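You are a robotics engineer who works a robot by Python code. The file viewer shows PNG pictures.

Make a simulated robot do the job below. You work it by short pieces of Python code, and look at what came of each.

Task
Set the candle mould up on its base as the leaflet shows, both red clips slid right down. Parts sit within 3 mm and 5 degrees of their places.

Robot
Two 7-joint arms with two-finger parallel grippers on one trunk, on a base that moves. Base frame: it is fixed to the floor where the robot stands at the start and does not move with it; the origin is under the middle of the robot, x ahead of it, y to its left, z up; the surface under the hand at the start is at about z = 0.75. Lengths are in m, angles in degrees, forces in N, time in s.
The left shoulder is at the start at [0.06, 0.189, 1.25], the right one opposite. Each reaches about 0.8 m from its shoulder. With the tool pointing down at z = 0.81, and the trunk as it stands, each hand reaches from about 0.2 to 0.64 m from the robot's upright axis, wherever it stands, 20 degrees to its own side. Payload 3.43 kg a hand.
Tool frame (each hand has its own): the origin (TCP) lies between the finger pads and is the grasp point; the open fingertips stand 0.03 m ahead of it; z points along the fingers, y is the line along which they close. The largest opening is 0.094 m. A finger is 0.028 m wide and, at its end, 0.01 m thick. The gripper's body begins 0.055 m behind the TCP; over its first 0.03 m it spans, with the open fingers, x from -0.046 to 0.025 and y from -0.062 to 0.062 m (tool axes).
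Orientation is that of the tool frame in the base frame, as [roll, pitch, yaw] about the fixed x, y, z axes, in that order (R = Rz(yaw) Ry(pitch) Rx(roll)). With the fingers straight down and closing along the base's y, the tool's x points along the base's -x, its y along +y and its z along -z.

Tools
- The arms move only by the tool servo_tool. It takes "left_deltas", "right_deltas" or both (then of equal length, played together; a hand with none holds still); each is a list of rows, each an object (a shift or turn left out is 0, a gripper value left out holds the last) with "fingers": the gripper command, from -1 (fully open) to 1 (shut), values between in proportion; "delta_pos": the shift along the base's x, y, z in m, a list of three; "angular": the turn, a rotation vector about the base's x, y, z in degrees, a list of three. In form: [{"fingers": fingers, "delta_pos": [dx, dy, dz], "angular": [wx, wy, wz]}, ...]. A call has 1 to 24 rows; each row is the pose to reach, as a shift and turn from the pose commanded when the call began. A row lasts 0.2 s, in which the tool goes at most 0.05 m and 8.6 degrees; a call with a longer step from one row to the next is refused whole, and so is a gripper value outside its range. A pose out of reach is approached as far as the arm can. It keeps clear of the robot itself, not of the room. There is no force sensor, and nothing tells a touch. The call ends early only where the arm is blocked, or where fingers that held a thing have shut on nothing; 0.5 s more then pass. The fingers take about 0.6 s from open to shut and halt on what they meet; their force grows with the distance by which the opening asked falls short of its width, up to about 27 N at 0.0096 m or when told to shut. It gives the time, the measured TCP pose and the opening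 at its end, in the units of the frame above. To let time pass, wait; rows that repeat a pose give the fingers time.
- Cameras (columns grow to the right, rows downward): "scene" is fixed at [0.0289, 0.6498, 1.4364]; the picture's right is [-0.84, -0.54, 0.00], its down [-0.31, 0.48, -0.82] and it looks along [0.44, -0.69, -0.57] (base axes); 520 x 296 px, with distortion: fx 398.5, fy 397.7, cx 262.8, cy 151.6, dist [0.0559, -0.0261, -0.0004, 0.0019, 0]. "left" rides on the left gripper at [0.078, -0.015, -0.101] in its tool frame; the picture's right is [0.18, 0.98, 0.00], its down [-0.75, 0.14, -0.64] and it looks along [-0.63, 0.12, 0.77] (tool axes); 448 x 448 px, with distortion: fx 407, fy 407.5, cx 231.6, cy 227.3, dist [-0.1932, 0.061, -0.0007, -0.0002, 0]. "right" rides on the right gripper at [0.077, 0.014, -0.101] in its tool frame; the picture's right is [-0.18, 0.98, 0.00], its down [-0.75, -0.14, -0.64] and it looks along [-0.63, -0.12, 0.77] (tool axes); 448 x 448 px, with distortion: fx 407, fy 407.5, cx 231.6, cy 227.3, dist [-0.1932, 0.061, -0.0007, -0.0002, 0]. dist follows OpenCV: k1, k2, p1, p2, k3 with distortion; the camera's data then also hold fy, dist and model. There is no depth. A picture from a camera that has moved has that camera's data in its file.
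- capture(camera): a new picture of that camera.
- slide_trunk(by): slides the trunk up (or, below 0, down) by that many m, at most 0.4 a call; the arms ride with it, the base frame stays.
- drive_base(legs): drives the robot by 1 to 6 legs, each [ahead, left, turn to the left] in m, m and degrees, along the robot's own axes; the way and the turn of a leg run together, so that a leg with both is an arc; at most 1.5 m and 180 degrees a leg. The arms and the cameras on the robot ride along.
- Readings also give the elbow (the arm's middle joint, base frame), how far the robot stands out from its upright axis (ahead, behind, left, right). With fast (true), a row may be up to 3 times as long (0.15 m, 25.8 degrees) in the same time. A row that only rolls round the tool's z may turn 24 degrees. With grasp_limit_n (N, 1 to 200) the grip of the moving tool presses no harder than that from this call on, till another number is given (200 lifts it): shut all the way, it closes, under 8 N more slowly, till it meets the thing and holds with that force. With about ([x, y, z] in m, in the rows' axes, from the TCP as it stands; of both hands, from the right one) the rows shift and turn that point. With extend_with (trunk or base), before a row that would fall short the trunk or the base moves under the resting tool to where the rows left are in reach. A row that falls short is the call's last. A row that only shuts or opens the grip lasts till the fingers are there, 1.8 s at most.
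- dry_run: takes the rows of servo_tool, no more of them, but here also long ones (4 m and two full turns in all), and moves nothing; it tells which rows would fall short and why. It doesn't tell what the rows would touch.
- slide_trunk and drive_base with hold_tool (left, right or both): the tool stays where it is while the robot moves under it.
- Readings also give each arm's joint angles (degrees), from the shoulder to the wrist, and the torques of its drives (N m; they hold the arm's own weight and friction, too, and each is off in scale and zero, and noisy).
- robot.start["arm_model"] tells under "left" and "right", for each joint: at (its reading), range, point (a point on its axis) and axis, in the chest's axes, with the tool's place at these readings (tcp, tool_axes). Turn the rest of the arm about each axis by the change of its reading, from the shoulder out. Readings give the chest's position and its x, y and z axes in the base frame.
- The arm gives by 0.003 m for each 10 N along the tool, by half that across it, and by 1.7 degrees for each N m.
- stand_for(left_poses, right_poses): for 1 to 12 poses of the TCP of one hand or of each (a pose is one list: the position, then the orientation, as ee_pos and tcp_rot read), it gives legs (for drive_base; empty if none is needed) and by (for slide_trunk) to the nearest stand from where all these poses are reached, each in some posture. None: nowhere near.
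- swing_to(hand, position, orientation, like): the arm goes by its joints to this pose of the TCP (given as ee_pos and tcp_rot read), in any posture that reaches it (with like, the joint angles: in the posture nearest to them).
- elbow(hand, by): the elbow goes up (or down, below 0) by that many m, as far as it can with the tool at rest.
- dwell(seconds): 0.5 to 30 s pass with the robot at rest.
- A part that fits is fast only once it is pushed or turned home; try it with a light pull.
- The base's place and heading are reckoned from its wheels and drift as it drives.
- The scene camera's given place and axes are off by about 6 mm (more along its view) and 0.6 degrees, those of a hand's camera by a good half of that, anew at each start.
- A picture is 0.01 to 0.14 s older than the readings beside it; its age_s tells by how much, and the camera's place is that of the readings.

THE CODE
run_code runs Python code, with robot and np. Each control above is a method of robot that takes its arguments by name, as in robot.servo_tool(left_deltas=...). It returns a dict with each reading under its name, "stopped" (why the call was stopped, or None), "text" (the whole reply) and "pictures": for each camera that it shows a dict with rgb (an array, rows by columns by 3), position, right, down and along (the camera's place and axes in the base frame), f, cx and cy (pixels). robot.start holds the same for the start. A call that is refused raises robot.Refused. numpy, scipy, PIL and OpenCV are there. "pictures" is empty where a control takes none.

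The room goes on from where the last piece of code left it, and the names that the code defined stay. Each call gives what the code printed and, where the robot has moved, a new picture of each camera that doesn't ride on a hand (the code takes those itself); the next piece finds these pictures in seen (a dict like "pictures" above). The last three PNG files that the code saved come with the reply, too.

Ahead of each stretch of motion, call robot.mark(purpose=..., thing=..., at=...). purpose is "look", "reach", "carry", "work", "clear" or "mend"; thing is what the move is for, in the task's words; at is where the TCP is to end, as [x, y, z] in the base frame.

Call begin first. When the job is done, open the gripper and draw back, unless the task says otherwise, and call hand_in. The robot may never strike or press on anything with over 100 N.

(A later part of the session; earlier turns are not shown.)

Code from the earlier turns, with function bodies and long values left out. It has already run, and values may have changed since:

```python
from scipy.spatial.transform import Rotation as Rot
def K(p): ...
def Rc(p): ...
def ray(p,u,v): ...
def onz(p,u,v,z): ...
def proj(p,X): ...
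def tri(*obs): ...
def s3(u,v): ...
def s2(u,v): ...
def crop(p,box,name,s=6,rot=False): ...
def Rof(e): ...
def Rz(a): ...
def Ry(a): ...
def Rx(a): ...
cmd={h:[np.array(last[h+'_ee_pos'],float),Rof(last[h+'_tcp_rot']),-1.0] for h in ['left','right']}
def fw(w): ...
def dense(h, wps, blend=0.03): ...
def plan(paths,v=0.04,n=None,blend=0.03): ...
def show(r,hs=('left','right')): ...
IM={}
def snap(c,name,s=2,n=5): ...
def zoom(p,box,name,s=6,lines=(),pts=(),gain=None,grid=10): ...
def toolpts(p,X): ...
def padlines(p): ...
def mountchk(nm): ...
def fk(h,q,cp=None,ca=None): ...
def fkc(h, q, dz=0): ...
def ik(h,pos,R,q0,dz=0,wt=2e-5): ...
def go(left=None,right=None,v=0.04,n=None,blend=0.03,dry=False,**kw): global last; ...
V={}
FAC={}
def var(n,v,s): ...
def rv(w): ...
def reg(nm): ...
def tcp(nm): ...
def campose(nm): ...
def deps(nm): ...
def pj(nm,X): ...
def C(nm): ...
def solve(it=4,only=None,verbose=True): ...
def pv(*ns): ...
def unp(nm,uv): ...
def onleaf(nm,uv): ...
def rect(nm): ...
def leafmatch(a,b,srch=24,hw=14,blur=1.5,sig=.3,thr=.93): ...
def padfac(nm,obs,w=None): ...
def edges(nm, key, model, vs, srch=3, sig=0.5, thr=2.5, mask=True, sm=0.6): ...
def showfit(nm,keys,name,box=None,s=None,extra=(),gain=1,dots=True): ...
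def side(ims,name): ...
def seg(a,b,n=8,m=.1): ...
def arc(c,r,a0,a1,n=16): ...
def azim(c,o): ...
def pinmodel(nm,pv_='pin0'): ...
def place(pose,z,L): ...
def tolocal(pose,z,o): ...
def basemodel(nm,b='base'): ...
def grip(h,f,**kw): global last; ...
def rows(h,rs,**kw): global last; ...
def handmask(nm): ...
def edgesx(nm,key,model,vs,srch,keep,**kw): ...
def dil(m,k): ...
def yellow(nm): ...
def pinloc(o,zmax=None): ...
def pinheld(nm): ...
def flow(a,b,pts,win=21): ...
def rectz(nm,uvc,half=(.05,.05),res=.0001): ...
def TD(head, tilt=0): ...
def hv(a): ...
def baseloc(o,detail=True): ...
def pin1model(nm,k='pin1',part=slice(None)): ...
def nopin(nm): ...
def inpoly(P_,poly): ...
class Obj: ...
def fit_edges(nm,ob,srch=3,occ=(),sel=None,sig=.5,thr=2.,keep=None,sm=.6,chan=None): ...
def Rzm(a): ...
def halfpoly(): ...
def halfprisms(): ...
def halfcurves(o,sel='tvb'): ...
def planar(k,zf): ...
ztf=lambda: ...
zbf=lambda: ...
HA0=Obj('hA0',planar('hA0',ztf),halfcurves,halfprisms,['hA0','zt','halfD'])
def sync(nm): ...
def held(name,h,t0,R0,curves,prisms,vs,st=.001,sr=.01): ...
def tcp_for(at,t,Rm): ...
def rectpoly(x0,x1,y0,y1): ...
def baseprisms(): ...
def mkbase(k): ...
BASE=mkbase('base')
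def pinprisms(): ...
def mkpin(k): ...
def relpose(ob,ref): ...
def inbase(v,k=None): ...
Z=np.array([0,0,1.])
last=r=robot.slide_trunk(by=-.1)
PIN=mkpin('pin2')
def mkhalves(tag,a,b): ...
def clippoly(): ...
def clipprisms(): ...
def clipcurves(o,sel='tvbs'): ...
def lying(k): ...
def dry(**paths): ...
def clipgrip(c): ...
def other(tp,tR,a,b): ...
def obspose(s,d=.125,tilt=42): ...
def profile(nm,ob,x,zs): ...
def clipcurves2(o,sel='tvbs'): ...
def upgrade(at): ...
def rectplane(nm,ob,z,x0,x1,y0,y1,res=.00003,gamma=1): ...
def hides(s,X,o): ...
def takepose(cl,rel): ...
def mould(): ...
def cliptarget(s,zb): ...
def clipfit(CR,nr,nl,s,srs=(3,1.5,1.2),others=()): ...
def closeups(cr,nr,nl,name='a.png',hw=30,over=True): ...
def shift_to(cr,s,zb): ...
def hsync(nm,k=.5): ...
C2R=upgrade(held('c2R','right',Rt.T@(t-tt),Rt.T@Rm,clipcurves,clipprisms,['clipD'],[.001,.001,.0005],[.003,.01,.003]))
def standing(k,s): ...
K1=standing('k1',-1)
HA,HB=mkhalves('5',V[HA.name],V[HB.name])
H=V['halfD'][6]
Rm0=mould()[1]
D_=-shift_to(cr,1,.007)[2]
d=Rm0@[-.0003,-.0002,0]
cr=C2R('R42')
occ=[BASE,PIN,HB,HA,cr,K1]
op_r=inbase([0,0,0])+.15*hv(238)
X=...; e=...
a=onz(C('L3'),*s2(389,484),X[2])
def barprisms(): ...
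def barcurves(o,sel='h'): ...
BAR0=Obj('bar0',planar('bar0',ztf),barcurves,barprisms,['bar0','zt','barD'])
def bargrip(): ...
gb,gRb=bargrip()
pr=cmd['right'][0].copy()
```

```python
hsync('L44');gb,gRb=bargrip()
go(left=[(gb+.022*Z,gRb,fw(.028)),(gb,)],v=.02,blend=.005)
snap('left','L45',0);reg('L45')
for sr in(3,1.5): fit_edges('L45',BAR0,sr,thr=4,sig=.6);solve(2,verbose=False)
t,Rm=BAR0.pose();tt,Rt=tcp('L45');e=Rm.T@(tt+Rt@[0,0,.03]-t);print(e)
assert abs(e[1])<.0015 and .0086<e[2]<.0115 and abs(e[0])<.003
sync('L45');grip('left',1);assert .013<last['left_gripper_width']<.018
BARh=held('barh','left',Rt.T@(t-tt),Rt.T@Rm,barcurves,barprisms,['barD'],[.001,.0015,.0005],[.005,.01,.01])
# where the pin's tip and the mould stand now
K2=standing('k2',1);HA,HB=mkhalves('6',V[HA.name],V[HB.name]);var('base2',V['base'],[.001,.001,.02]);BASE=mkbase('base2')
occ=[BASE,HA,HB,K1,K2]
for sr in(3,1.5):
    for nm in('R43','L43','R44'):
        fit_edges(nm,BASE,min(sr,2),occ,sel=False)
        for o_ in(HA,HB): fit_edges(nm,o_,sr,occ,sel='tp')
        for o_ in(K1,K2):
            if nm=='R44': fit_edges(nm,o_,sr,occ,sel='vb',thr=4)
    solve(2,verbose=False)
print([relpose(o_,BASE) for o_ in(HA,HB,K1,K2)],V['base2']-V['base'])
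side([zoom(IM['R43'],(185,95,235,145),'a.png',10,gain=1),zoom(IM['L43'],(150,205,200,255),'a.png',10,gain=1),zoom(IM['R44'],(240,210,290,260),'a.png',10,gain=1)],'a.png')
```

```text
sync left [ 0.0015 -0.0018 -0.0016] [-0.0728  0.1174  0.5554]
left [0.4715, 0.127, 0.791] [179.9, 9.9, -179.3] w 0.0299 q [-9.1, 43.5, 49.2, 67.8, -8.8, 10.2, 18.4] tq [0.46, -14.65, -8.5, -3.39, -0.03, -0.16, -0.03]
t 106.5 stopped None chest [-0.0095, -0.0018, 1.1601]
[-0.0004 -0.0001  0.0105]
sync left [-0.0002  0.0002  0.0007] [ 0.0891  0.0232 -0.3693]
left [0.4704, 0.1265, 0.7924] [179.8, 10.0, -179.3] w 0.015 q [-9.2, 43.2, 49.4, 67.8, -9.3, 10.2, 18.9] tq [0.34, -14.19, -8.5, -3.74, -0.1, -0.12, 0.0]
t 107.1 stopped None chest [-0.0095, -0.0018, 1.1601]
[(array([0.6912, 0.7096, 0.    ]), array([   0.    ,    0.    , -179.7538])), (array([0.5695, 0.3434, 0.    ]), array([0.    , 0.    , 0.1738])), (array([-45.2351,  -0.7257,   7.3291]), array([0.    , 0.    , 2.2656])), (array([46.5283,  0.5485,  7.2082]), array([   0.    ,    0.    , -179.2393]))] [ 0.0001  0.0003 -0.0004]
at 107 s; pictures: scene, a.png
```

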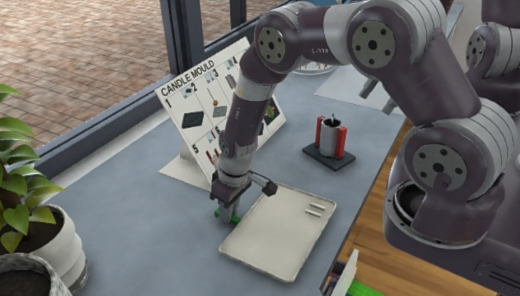

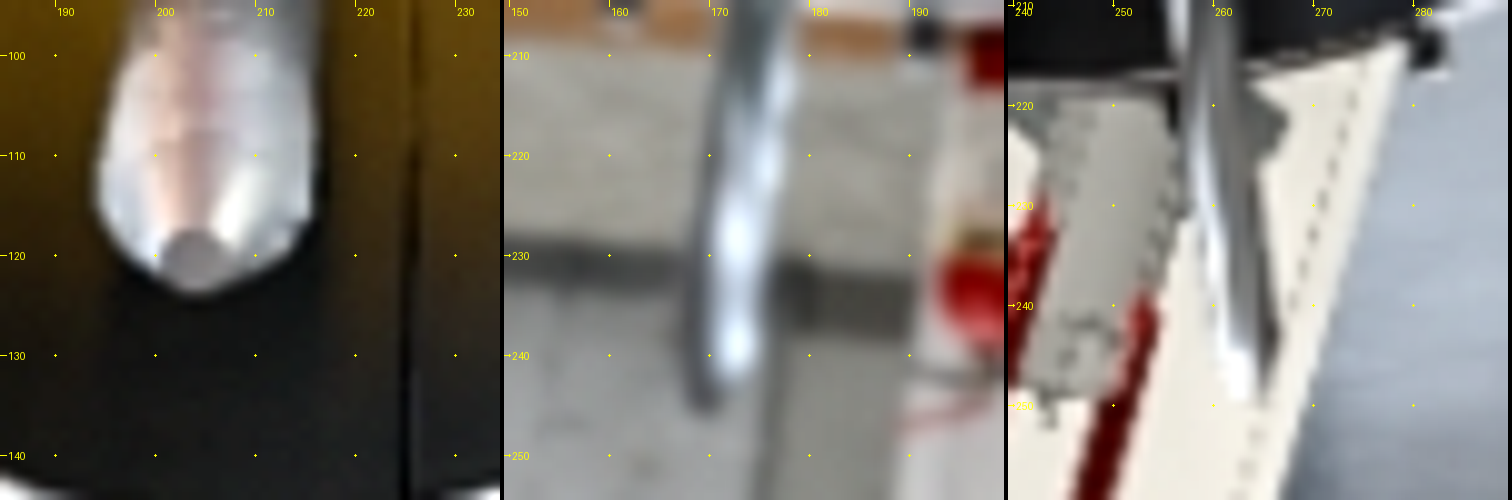

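```python
TIP,e=tri((C('R43'),203.8,120.5),(C('L43'),170.2,245.5),(C('R44'),263.7,249.8));tm,Rm0=mould();print(TIP,e,Rm0.T@(TIP-tm))
RB=Rm0@Rzm(-np.pi/2)
def bartarget(zu): return np.r_[(TIP[:2]+tm[:2])/2,zu-V['barD'][3]],RB
tp,tR=tcp_for(BARh,*bartarget(TIP[2]+.005));print(tp,ik('left',tp,tR,[-50,60,30,45,10,45,-60]))
robot.mark(purpose='carry',thing='green bar',at=tcp_for(BARh,*bartarget(tm[2]+H))[0].tolist())
p0=cmd['left'][0].copy()
go(left=[(p0+[.002,0,.05],),([.45,0,.94],TD(135,10)),(tp+[0.003,.015,.03],TD(82,10)),(tp,tR)],v=.04,blend=.025)
snap('left','L46');reg('L46');snap('right','R46');reg('R46')
def barfit(nl,nr,srs=(3,1.5)):
    b=BARh(nl);occ=[BASE,HA,HB,K1,K2,b]
    for sr in srs:
        for nm in(nl,nr):
            a=IM[nm]['rgb'].astype(int);gr=(a[...,1]-a[...,0]>20)&(a[...,1]-a[...,2]>15)
            fit_edges(nm,b,sr,occ,sel='h' if nm==nl else '',thr=4,keep=dil(gr,3).astype(np.uint8))
            fit_edges(nm,BASE,min(sr,2),occ,sel=False)
            for o_ in(HA,HB): fit_edges(nm,o_,min(sr,2),occ,sel='tp')
            for o_ in(K1,K2): fit_edges(nm,o_,min(sr,2),occ,sel='vb',thr=4,sig=.7)
        solve(2,verbose=False)
    t,Rm=b.pose();tm,R0_=mould();c=t+Rm@[0,0,V['barD'][3]]
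    print('hole-tip',R0_.T@(c-TIP)*1e3,'hole-rim',R0_.T@(c-tm-V['halfD'][6]*Z)*1e3,'rot',R0_.T@Rot.from_matrix(Rm@(R0_@Rzm(-np.pi/2)).T).as_rotvec(degrees=True))
    side([showfit(nl,['barh',HA.name,HB.name],'a.png',s=4),showfit(nr,['barh',HA.name,HB.name],'a.png',s=6)],'a.png');return b
b=barfit('L46','R46');pv('barh','v_L46')
```

```text
[ 0.3902 -0.2437  0.897 ] [0.00023434945179717762, 0.00042492840944694183, 0.00044938349396163167] [-0.0001  0.0001  0.1301]
[ 0.3917 -0.2384  0.9368] (array([-48.1444,  50.2782,  27.3626,  47.2568,  11.4793,  50.5435, -65.1395]), np.float64(1.6411536065141188e-06))
left [0.3921, -0.2367, 0.9359] [179.7, 10.0, 73.7] w 0.015 q [-48.1, 50.4, 25.8, 49.7, 11.7, 49.5, -65.4] tq [0.58, -17.61, -11.12, -6.05, 0.04, 0.03, 0.06]
t 111.6 stopped None chest [-0.0101, -0.0023, 1.16]
hole-tip [-0.4773  2.24    2.97  ] hole-rim [-0.8048  2.1952 33.9956] rot [ 0.2244 -0.088   0.1024]
barh [ 0.001   0.0002  0.0002  0.0015  0.0055 -0.0027] +- [0.0002 0.0001 0.0003 0.0043 0.0045 0.0038]
v_L46 [-0.2571 -0.4202 -0.0566 -0.0197  0.0668 -0.0478] +- [0.2092 0.2649 0.2046 0.0718 0.0558 0.0749]
at 112 s; pictures: scene, L46.png, R46.png, a.png
```

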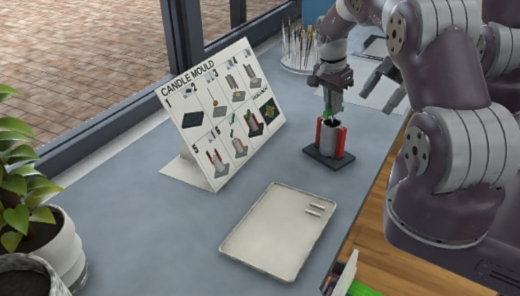

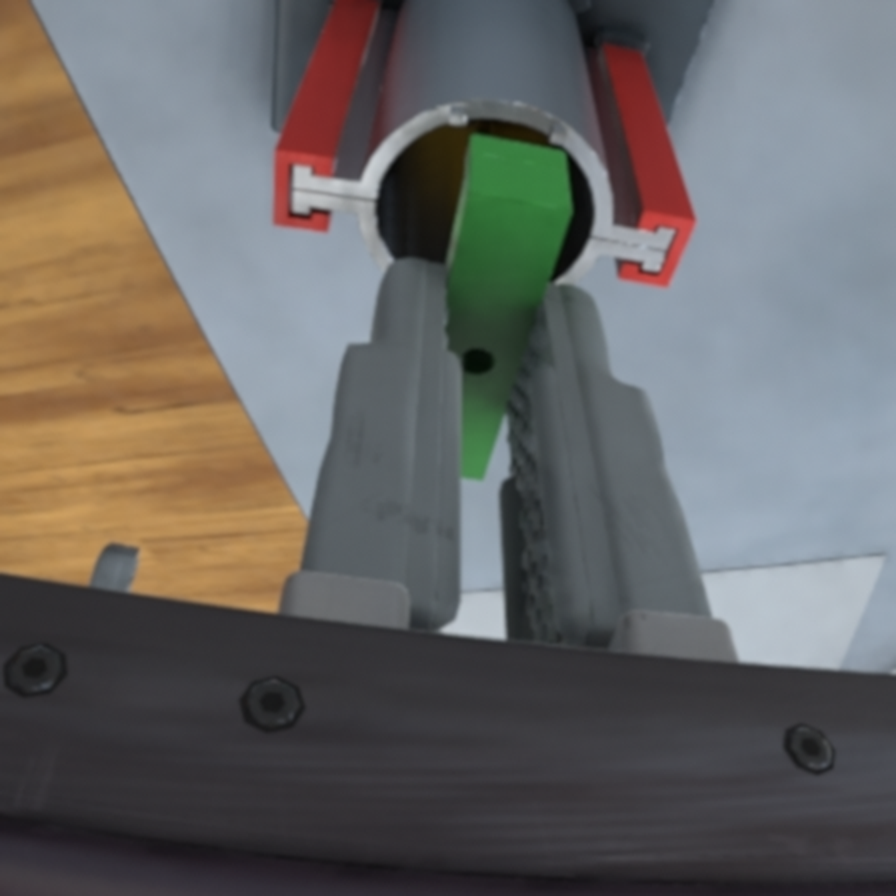

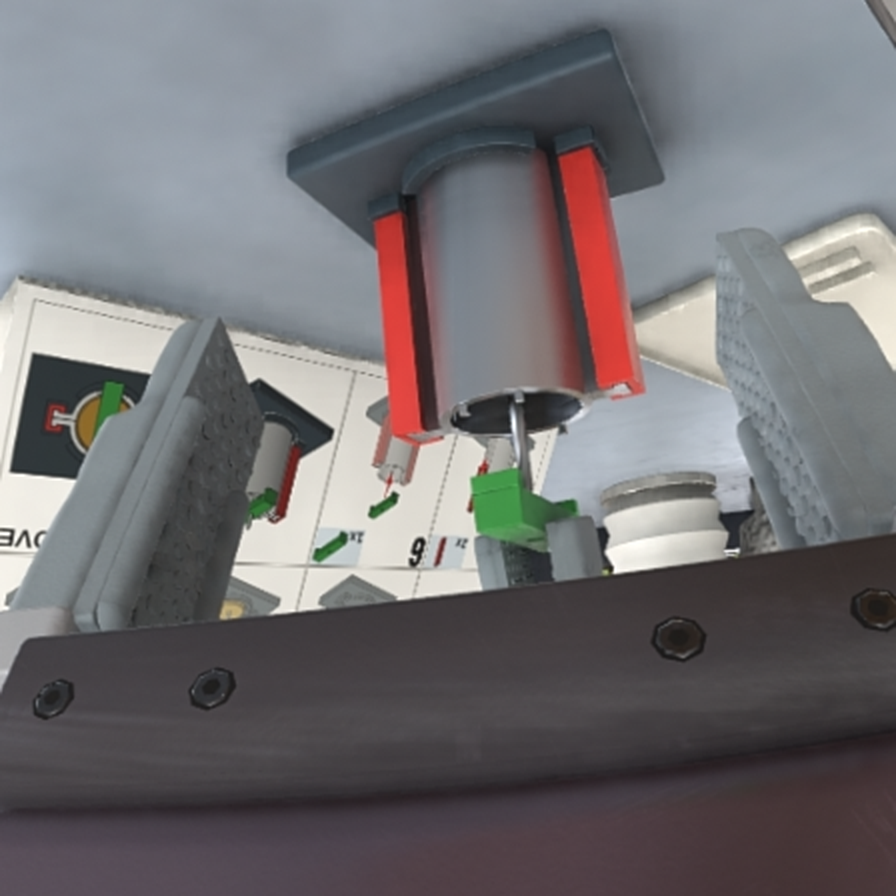

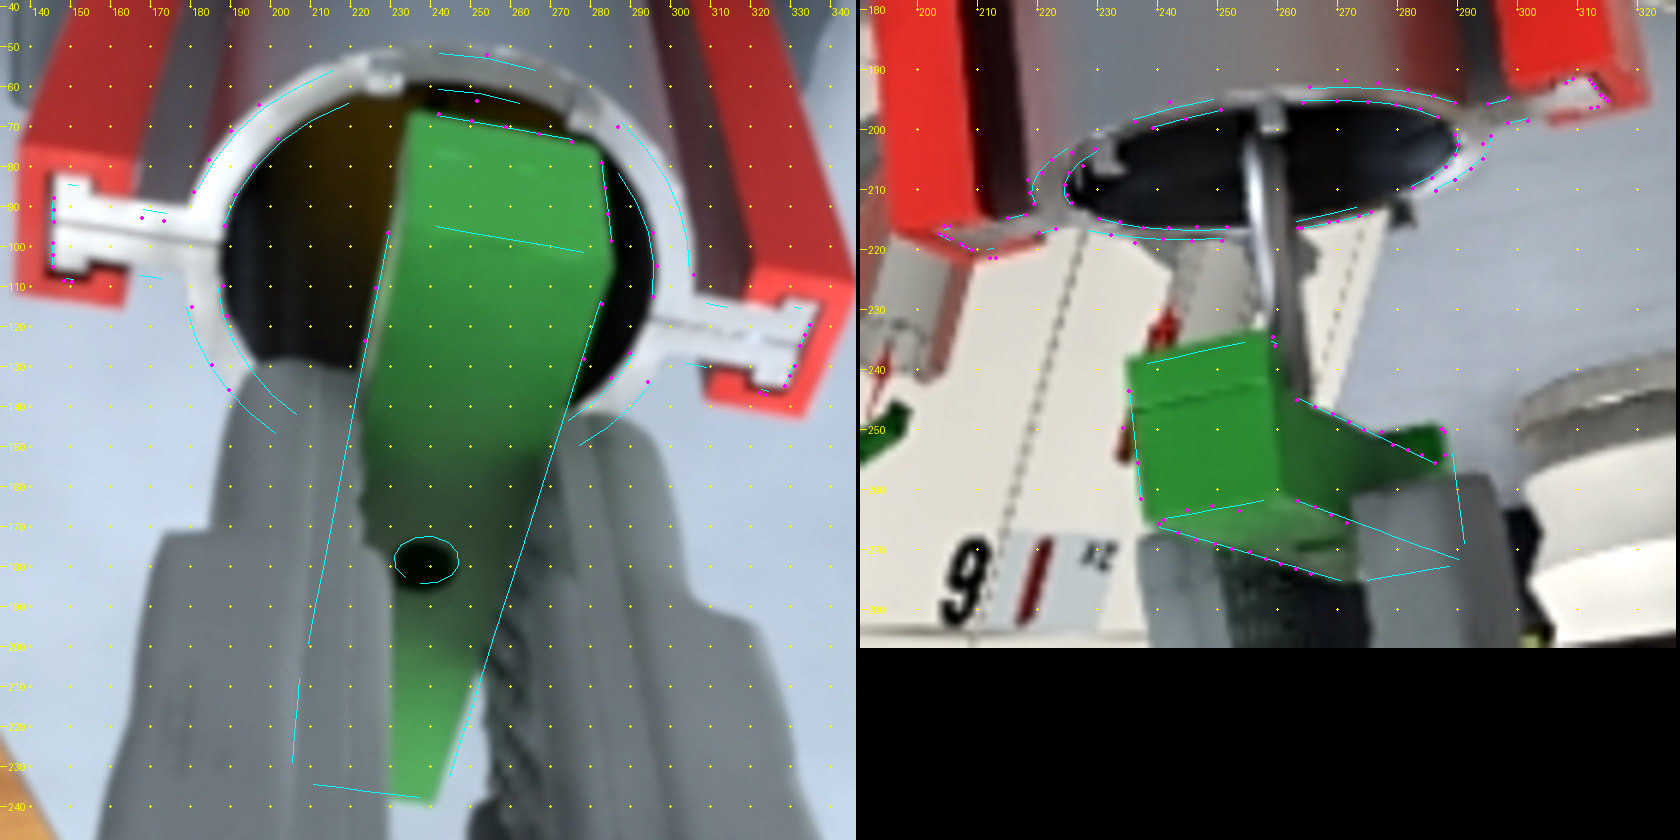

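```python
def barfit(nl,nr,srs=(5,3,1.5)):
    b=BARh(nl);occ=[BASE,HA,HB,K1,K2,b]
    def f():
        L,w,Ht,hu,lg,rh=V['barD'];t,Rm=b.pose()
        return (pj(nl,t+np.array([[0,0,Ht],[L,w,Ht]])@Rm.T)-[[239,179.7],[241,239.3]])/.4
    FAC['barpts',nl]=(deps(nl)+b.vs,f)
    for sr in srs:
        for nm in(nl,nr):
            a=IM[nm]['rgb'].astype(int);gr=(a[...,1]-a[...,0]>20)&(a[...,1]-a[...,2]>15)
            fit_edges(nm,b,min(sr,3),occ,sel='',thr=4,keep=dil(gr,3).astype(np.uint8))
            s_=sr if nm==nl else 1.5
            fit_edges(nm,BASE,s_,occ,sel=False)
            for o_ in(HA,HB): fit_edges(nm,o_,s_,occ,sel='tp',thr=5)
            for o_ in(K1,K2): fit_edges(nm,o_,s_,occ,sel='tvb',thr=4,sig=.7)
        solve(3,verbose=False)
    t,Rm=b.pose();tm,R0_=mould();c=t+Rm@[0,0,V['barD'][3]]
    print('hole-tip',R0_.T@(c-TIP)*1e3,'hole-rim',R0_.T@(c-tm-V['halfD'][6]*Z)*1e3,'rot',R0_.T@Rot.from_matrix(Rm@(R0_@Rzm(-np.pi/2)).T).as_rotvec(degrees=True))
    side([showfit(nl,['barh',HA.name,HB.name],'a.png',s=4),showfit(nr,['barh',HA.name,HB.name],'a.png',s=6)],'a.png');return b
b=barfit('L46','R46');pv('barh','v_L46','v_R46','barD');print([relpose(o_,BASE) for o_ in(HA,HB,K1,K2)])
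```

```text
hole-tip [-0.6849  0.8515  3.0211] hole-rim [-0.8983  0.8178 33.9946] rot [ 0.3667 -0.0775 -0.1197]
barh [0.0007 0.0001 0.0009 0.0018 0.008  0.0033] +- [0.0002 0.0001 0.0002 0.0042 0.0038 0.0028]
v_L46 [-0.6446 -1.2699  0.077  -0.0028  0.1201  0.0241] +- [0.1908 0.2466 0.1833 0.0677 0.0532 0.0699]
v_R46 [-0.2935  0.7771 -0.1203 -0.0467 -0.0286  0.0156] +- [0.2567 0.2952 0.2107 0.0611 0.0498 0.0692]
barD [0.0336 0.008  0.0175 0.0056 0.005  0.0029] +- [0.0001 0.     0.0001 0.0002 0.002  0.    ]
[(array([0.6872, 0.7148, 0.    ]), array([   0.    ,    0.    , -179.8216])), (array([0.6046, 0.3261, 0.    ]), array([0.    , 0.    , 0.1985])), (array([-45.2504,  -0.3979,   7.2646]), array([0.    , 0.    , 1.8041])), (array([46.3063,  0.5321,  7.2231]), array([   0.    ,    0.    , -178.4972]))]
at 112 s; pictures: a.png
```

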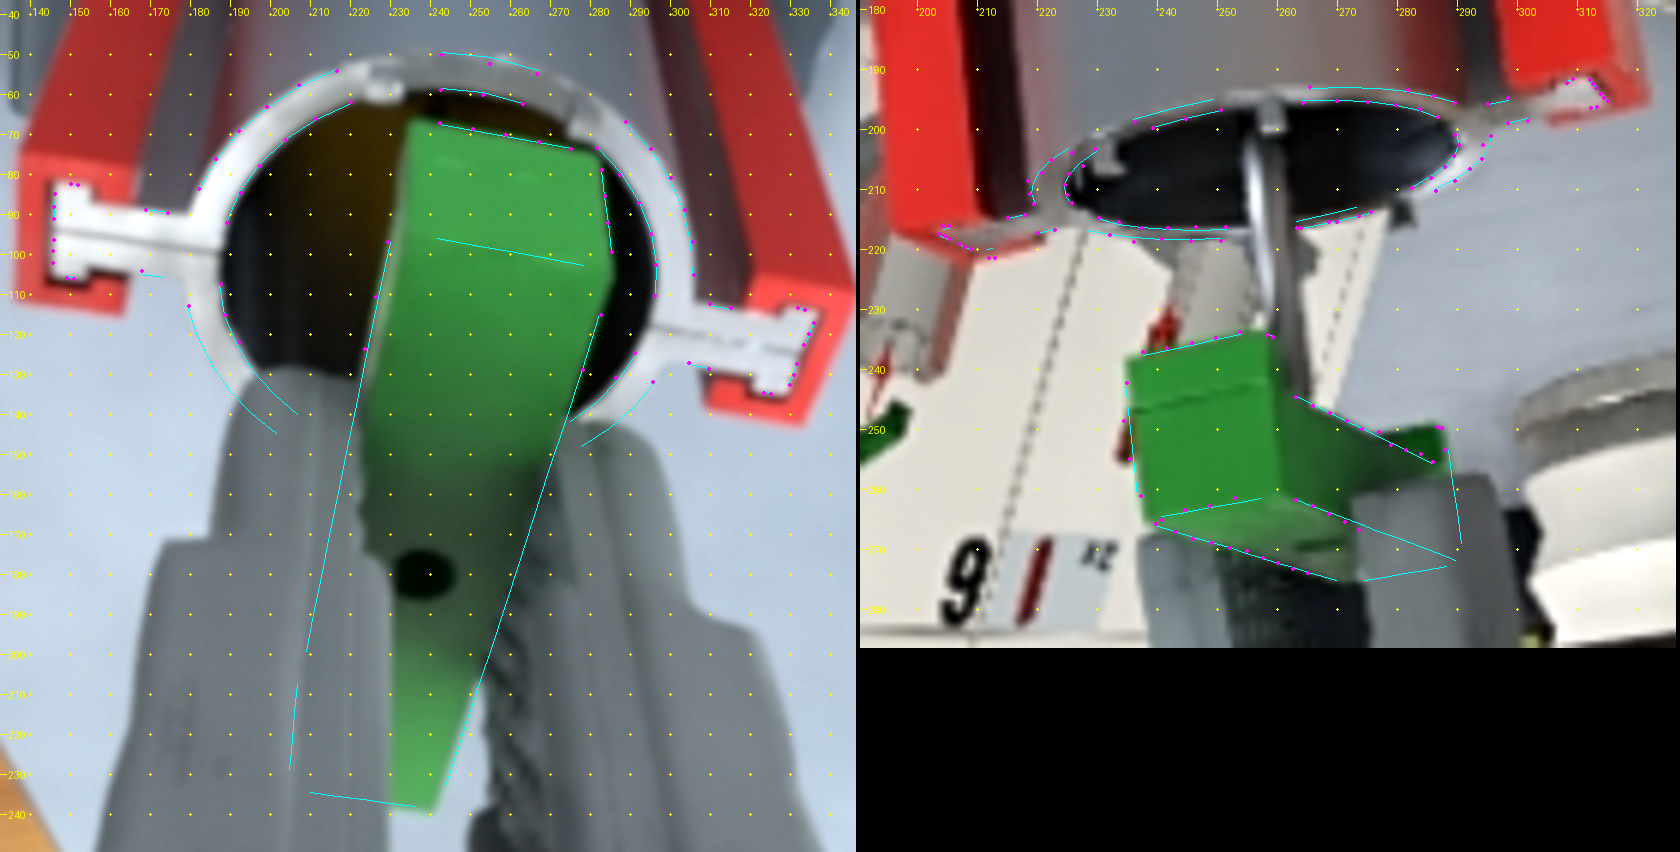

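```python
sync('L46');tm,Rm0=mould()
d=Rm0@[.0006,-.0006,0]
rows('left',[(d-z*Z,1) for z in(.0005,.003,.007,.012,.018,.023,.025)])
snap('left','L47',0);reg('L47');snap('right','R47',0);reg('R47')
b=barfit('L47','R47');print(tcp('L47')[0]-cmd['left'][0])
```

```text
sync left [-0.0008  0.0007 -0.0013] [-0.1282 -0.1131  0.1074]
left [0.3925, -0.2375, 0.9113] [179.7, 10.0, 73.7] w 0.015 q [-48.0, 53.3, 26.2, 48.5, 12.1, 47.4, -66.0] tq [0.61, -18.53, -10.66, -5.64, 0.08, 0.03, 0.01]
t 113.6 stopped None chest [-0.01, -0.0025, 1.16]
hole-tip [  0.1841   1.0309 -21.0932] hole-rim [-0.0926  0.9916  9.8666] rot [ 0.4197  0.139  -0.2352]
[0.0006 0.0008 0.0008]
at 114 s; pictures: scene, a.png
```

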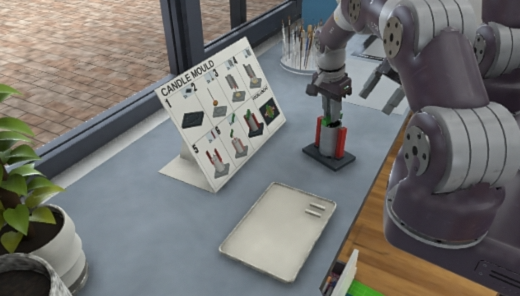

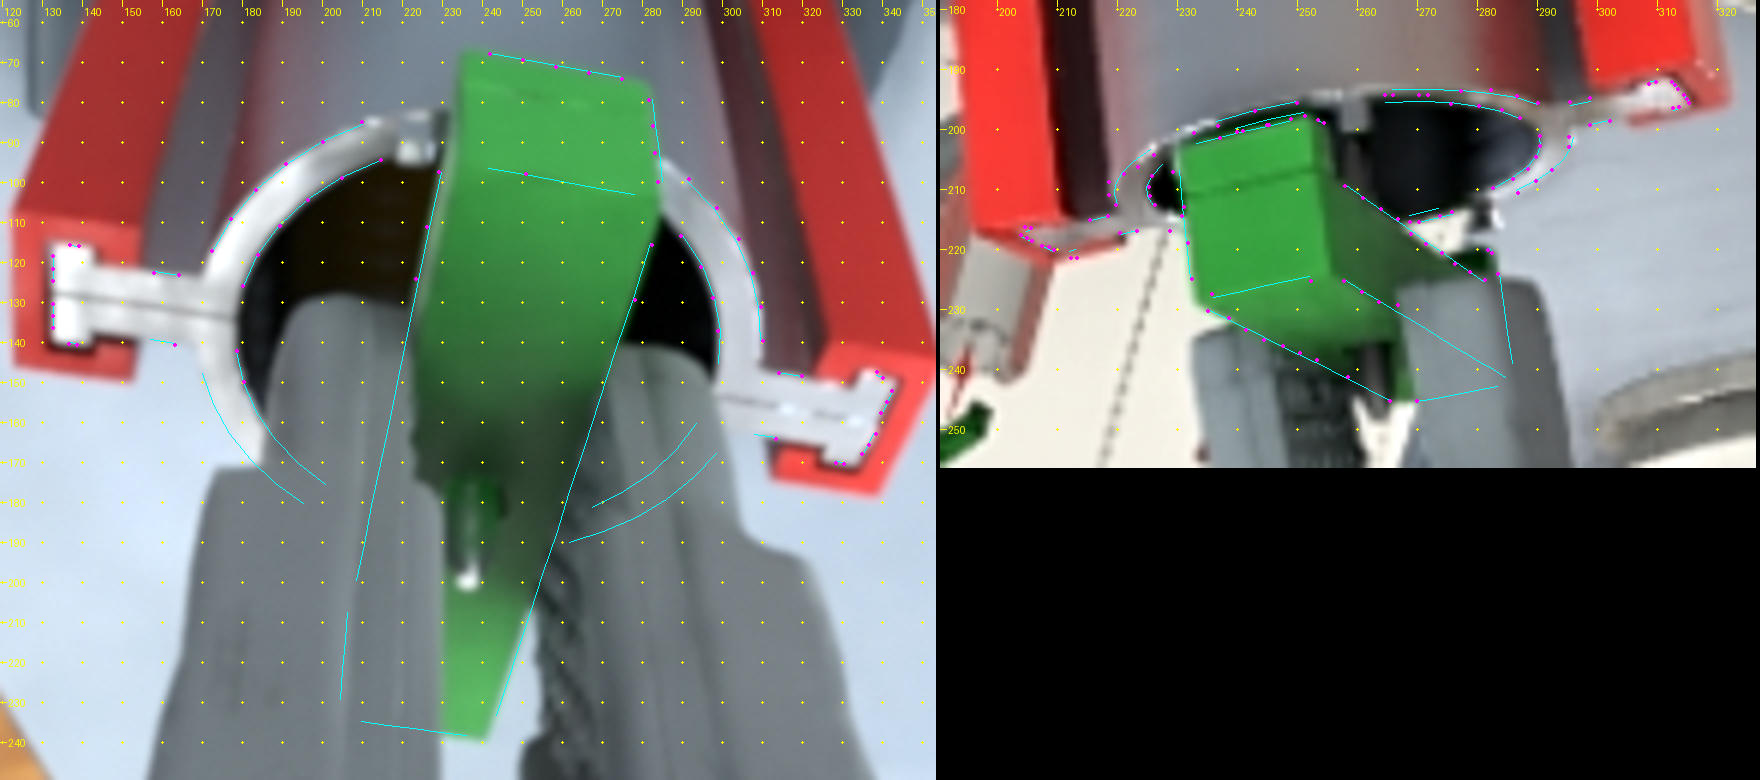

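```python
sync('L47')
d=Rm0@[.0001,-.001,0]
rows('left',[(d-z*Z,1) for z in(.0007,.002,.004,.0065,.009,.0103)])
snap('left','L48',0);reg('L48');snap('right','R48',0);reg('R48')
b=barfit('L48','R48');print(tcp('L48')[0]-cmd['left'][0])
crop(IM['R48'],(190,170,330,260),'b.png',9,True)
```

```text
sync left [0.0006 0.0008 0.0008] [ 0.0791  0.0138 -0.0062]
left [0.3932, -0.239, 0.9052] [179.6, 10.4, 73.6] w 0.015 q [-48.1, 54.5, 26.0, 47.7, 12.2, 46.8, -66.2] tq [0.17, -13.1, -6.69, -3.09, -0.14, -0.05, 0.02]
t 114.9 stopped None chest [-0.0108, -0.0015, 1.1599]
hole-tip [  1.5775  -0.6085 -26.9969] hole-rim [ 1.2405 -0.6036  3.9509] rot [ 0.1588 -0.0808 -0.2387]
[ 0.001  -0.0006  0.0044]
at 115 s; pictures: scene, a.png, b.png
```

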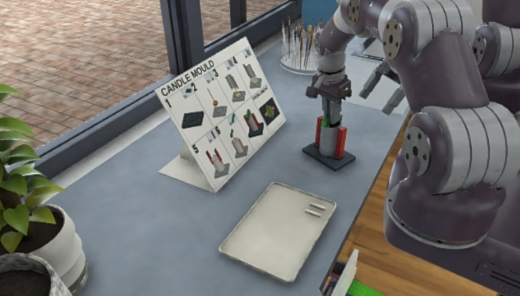

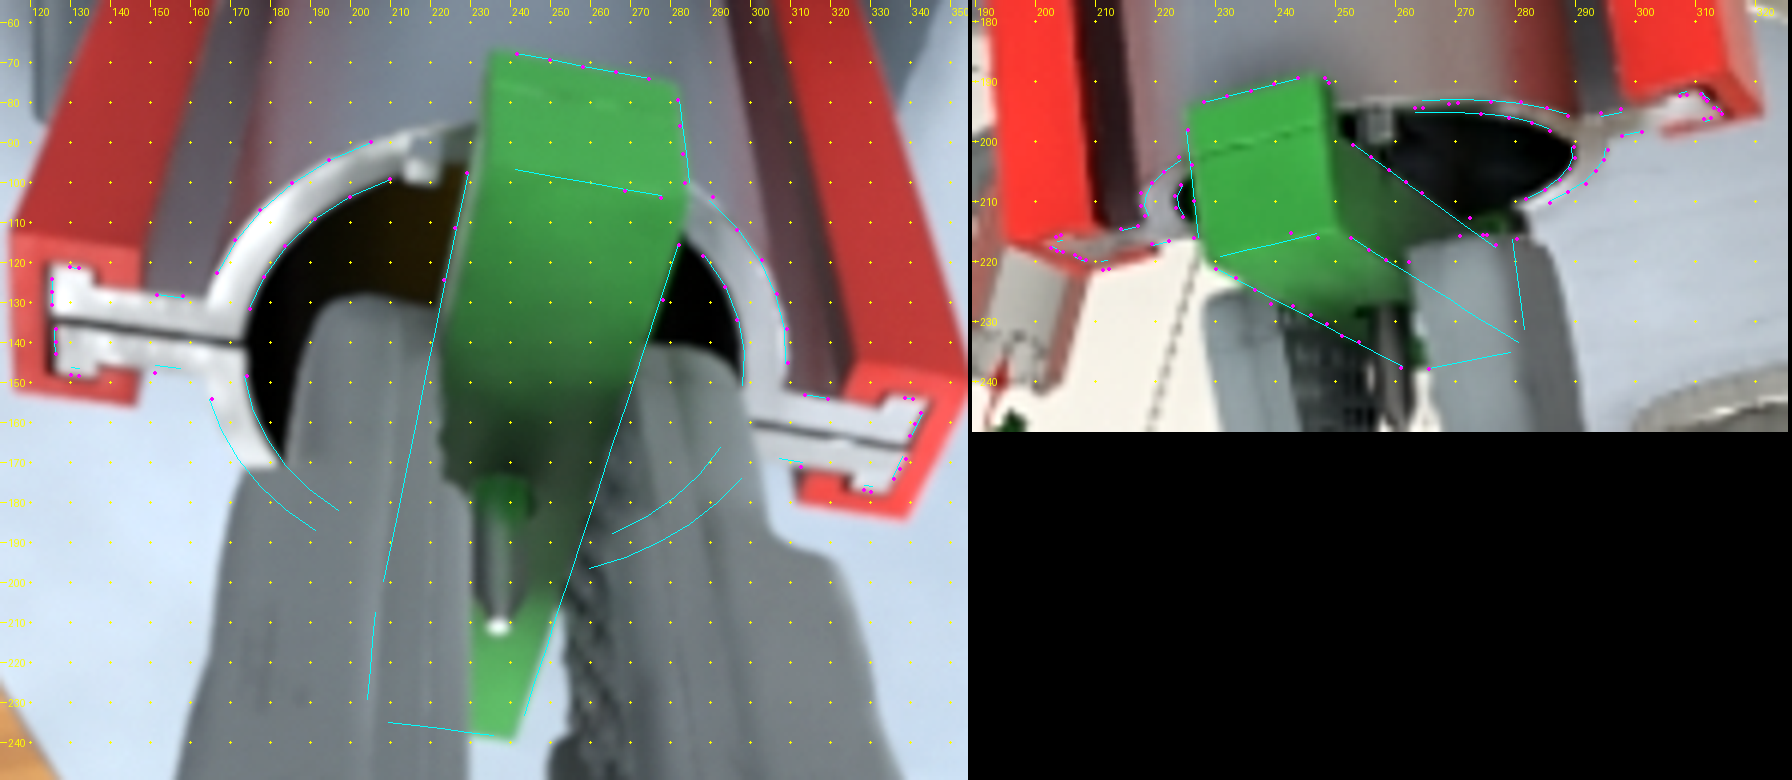

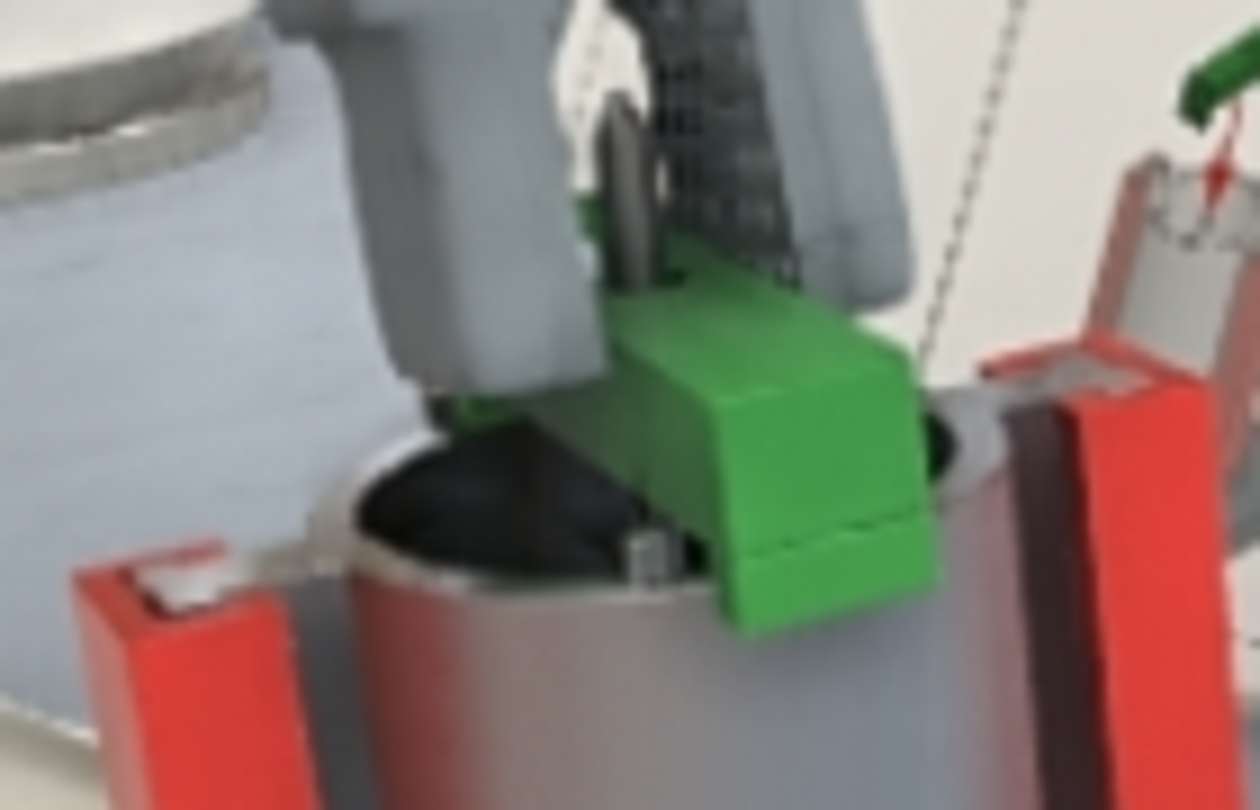

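```python
robot.mark(purpose='mend',thing='green bar',at=tcp_for(BARh,*bartarget(tm[2]+H))[0].tolist())
d=Rm0@[-.0009,0,0]
rows('left',[(.0035*Z,1),(.0055*Z+d*.3,1),(.0055*Z+d,1),(.0052*Z+d,1)])
snap('left','L49',0);reg('L49');snap('right','R49',0);reg('R49')
HA,HB=mkhalves('7',V[HA.name],V[HB.name]);K1=standing('k1b',-1);K2=standing('k2b',1)
b=barfit('L49','R49');print(tcp('L49')[0]-cmd['left'][0],[relpose(o_,BASE) for o_ in(HA,HB)])
side([rectplane('R15',HA0,V['halfD'][6]+.004,-.015,.015,.019,.031,.00004),rectplane('R43',Obj('x',planar('hB6',zbf),None,None,[]),V['halfD'][6]+.004,-.015,.015,.019,.031,.00004)],'b.png')
```

```text
left [0.3925, -0.2398, 0.9067] [179.8, 10.0, 73.7] w 0.015 q [-48.2, 54.4, 25.8, 47.8, 12.0, 47.4, -65.8] tq [0.28, -18.2, -10.77, -5.71, 0.11, -0.06, 0.0]
t 116.4 stopped None chest [-0.0097, -0.0032, 1.1592]
hole-tip [  0.613   -0.6851 -26.0111] hole-rim [ 0.2158 -0.4887  4.9595] rot [ 0.4771  0.3362 -0.2191]
[ 0.0011 -0.0009  0.0002] [(array([0.8184, 0.41  , 0.    ]), array([   0.    ,    0.    , -179.8307])), (array([0.7994, 0.2832, 0.    ]), array([0.    , 0.    , 0.1733]))]
at 116 s; pictures: scene, a.png, b.png
```

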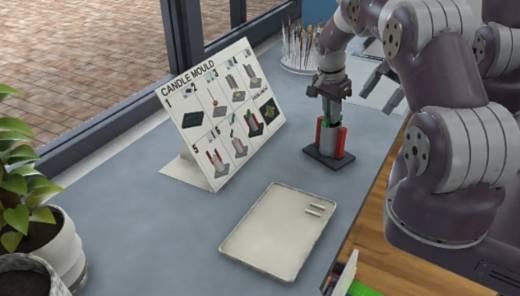

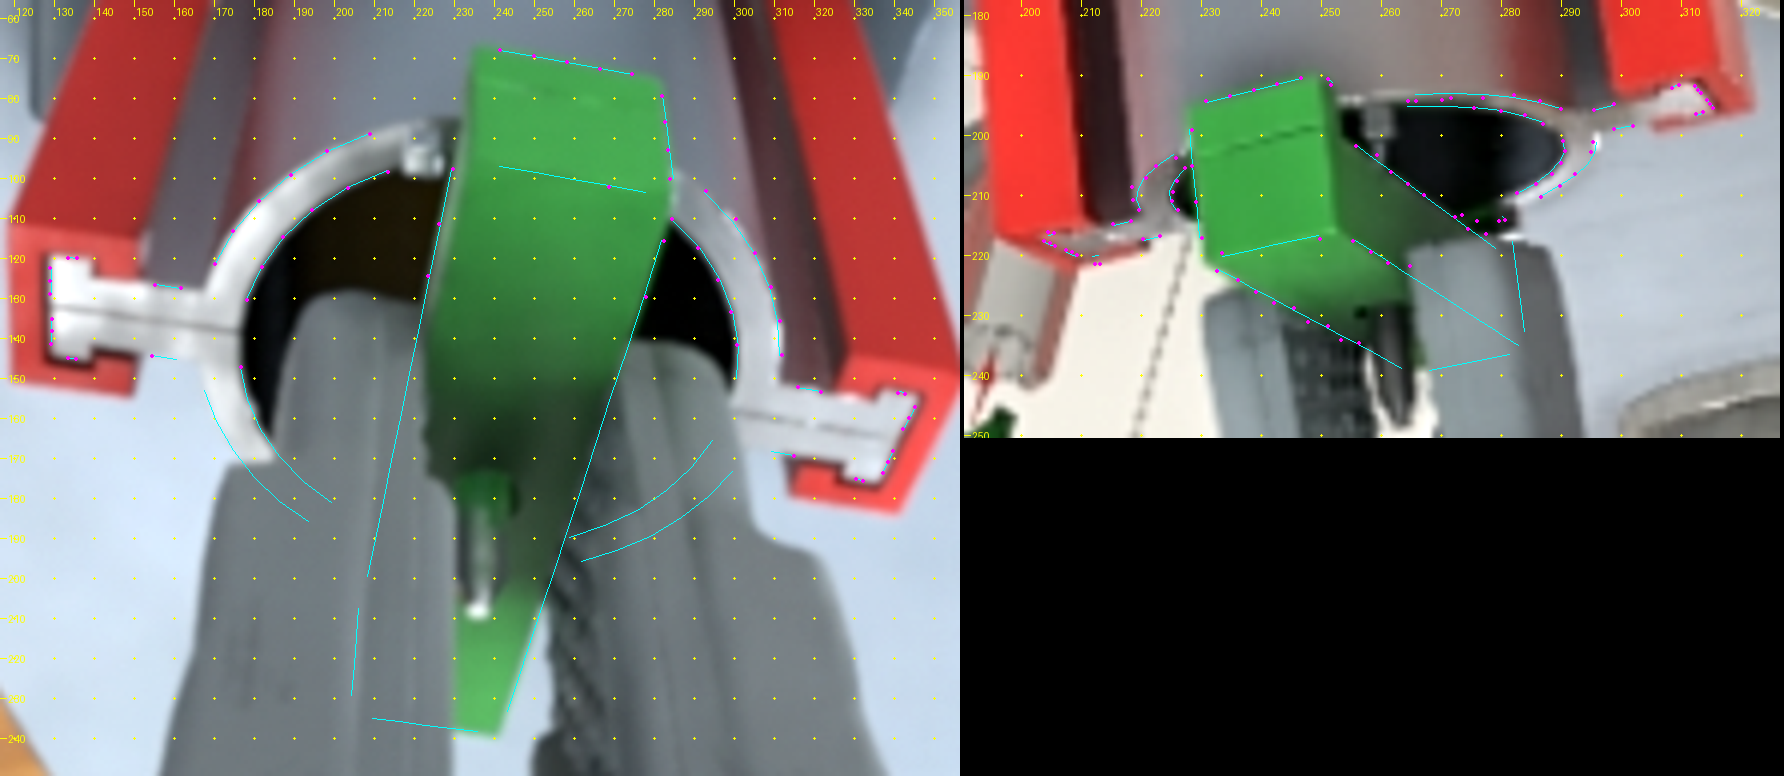

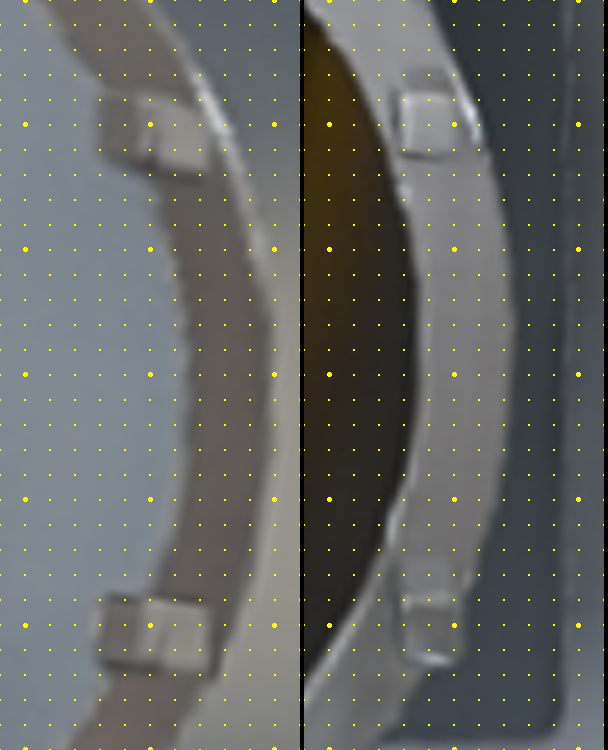

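```python
sync('L49')
robot.mark(purpose='carry',thing='green bar',at=(cmd['left'][0]-.005*Z).tolist())
d=Rm0@[-.0003,.0003,0]
rows('left',[(d-z*Z,1) for z in(.0003,.0014,.003)])
snap('left','L50',0);reg('L50');snap('right','R50',0);reg('R50')
b=barfit('L50','R50');e=tcp('L50')[0]-cmd['left'][0];print(e)
gap=(b.pose()[0]+b.pose()[1]@[0,0,V['barD'][3]])[2]-mould()[0][2]-V['halfD'][6]
assert gap<.003
sync('L50')
rows('left',[(-gap*.7*Z,1),(-(gap+.0008)*Z,1)])
snap('left','L51',0);reg('L51');snap('right','R51',0);reg('R51')
b=barfit('L51','R51');print(tcp('L51')[0]-cmd['left'][0])
crop(IM['R51'],(190,170,330,260),'b.png',9,True)
```

```text
sync left [ 0.0011 -0.0009  0.0002] [-0.021   0.0273 -0.0077]
left [0.389, -0.2394, 0.9043] [179.8, 10.0, 73.7] w 0.015 q [-48.2, 54.4, 26.2, 48.0, 12.1, 46.8, -65.9] tq [-0.04, -18.32, -10.27, -5.33, 0.14, 0.01, 0.01]
t 117.3 stopped None chest [-0.0096, -0.0032, 1.1592]
hole-tip [ -0.3028  -0.9011 -28.5903] hole-rim [-0.5791 -0.6045  2.3712] rot [ 0.3742  0.3534 -0.2186]
[-0.0008 -0.0002  0.0005]
sync left [-0.0008 -0.0002  0.0005] [-0.0675 -0.0286  0.0343]
left [0.3919, -0.2407, 0.9018] [179.8, 10.1, 73.7] w 0.015 q [-48.1, 55.0, 25.9, 47.5, 12.3, 47.0, -66.2] tq [0.62, -17.25, -9.9, -5.34, 0.1, -0.19, 0.0]
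t 117.9 stopped None chest [-0.0098, -0.0031, 1.1593]
hole-tip [  0.5273  -0.9636 -30.8016] hole-rim [ 0.242  -0.5614  0.144 ] rot [ 0.408   0.4027 -0.2619]
[ 0.0008 -0.0003  0.001 ]
at 118 s; pictures: scene, a.png, b.png
```

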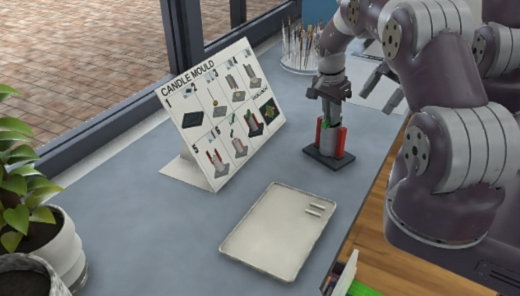

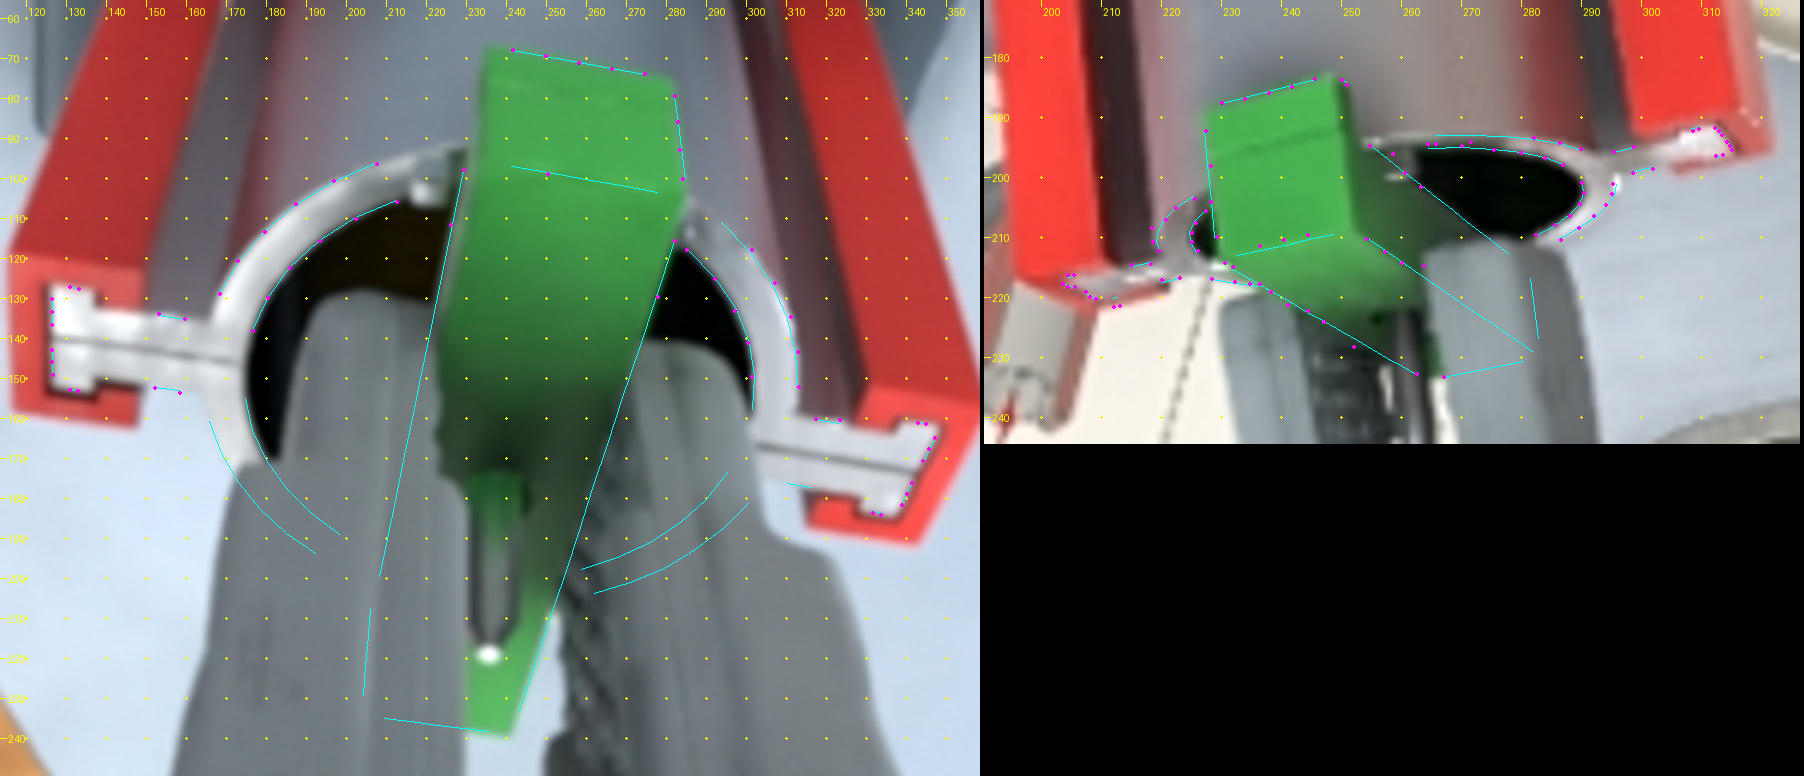

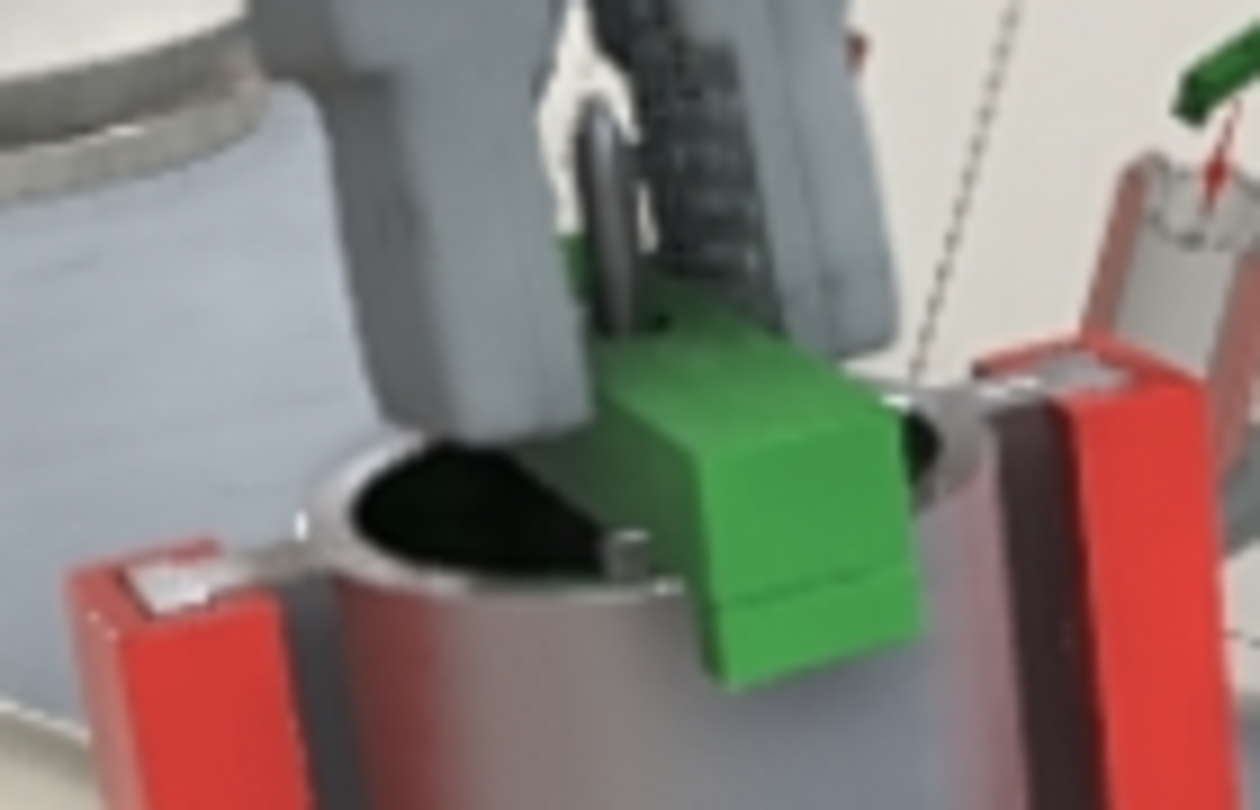

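```python
sync('L51');sync('R51')
pl=cmd['left'][0].copy();pr=cmd['right'][0].copy();el=pl+.11*hv(74)+.085*Z
robot.mark(purpose='clear',thing='green bar',at=el.tolist())
grip('left',fw(.028))
go(left=[(pl+.05*Z,None,fw(.05)),(el,TD(74,16),-1)],right=[(pr+.03*hv(250)+.04*Z,TD(240,28))],v=.035,blend=.02)
snap('left','L52');reg('L52');snap('right','R52');reg('R52');snap('scene','S52',3)
```

```text
sync left [ 0.0008 -0.0003  0.001 ] [-0.0086  0.0258 -0.0554]
sync right [ 0.0003 -0.0007  0.0005] [-0.1008  0.1143  0.0822]
left [0.391, -0.2382, 0.8997] [179.9, 10.0, 73.7] w 0.0278 q [-48.2, 55.2, 25.9, 47.5, 12.2, 46.9, -66.1] tq [0.35, -18.63, -10.26, -5.29, 0.06, -0.06, -0.02]
t 118.4 stopped None chest [-0.0097, -0.0033, 1.1592]
left [0.4209, -0.1327, 0.9859] [-179.7, 15.7, 74.4] w 0.0936 q [-34.6, 31.5, 34.1, 64.9, 21.2, 47.0, -85.3] tq [0.36, -15.28, -10.3, -5.41, 0.21, 0.03, -0.02]
right [0.3007, -0.3997, 0.9547] [-179.8, 28.2, -120.1] w 0.0939 q [55.4, 21.0, 36.2, 98.0, 37.2, 44.2, -146.5] tq [-0.11, -10.1, -10.08, -2.01, 0.13, 0.42, 0.03]
t 121.0 stopped None chest [-0.0096, -0.0028, 1.1592]
at 121 s; pictures: scene, L52.png, R52.png, S52.png
```

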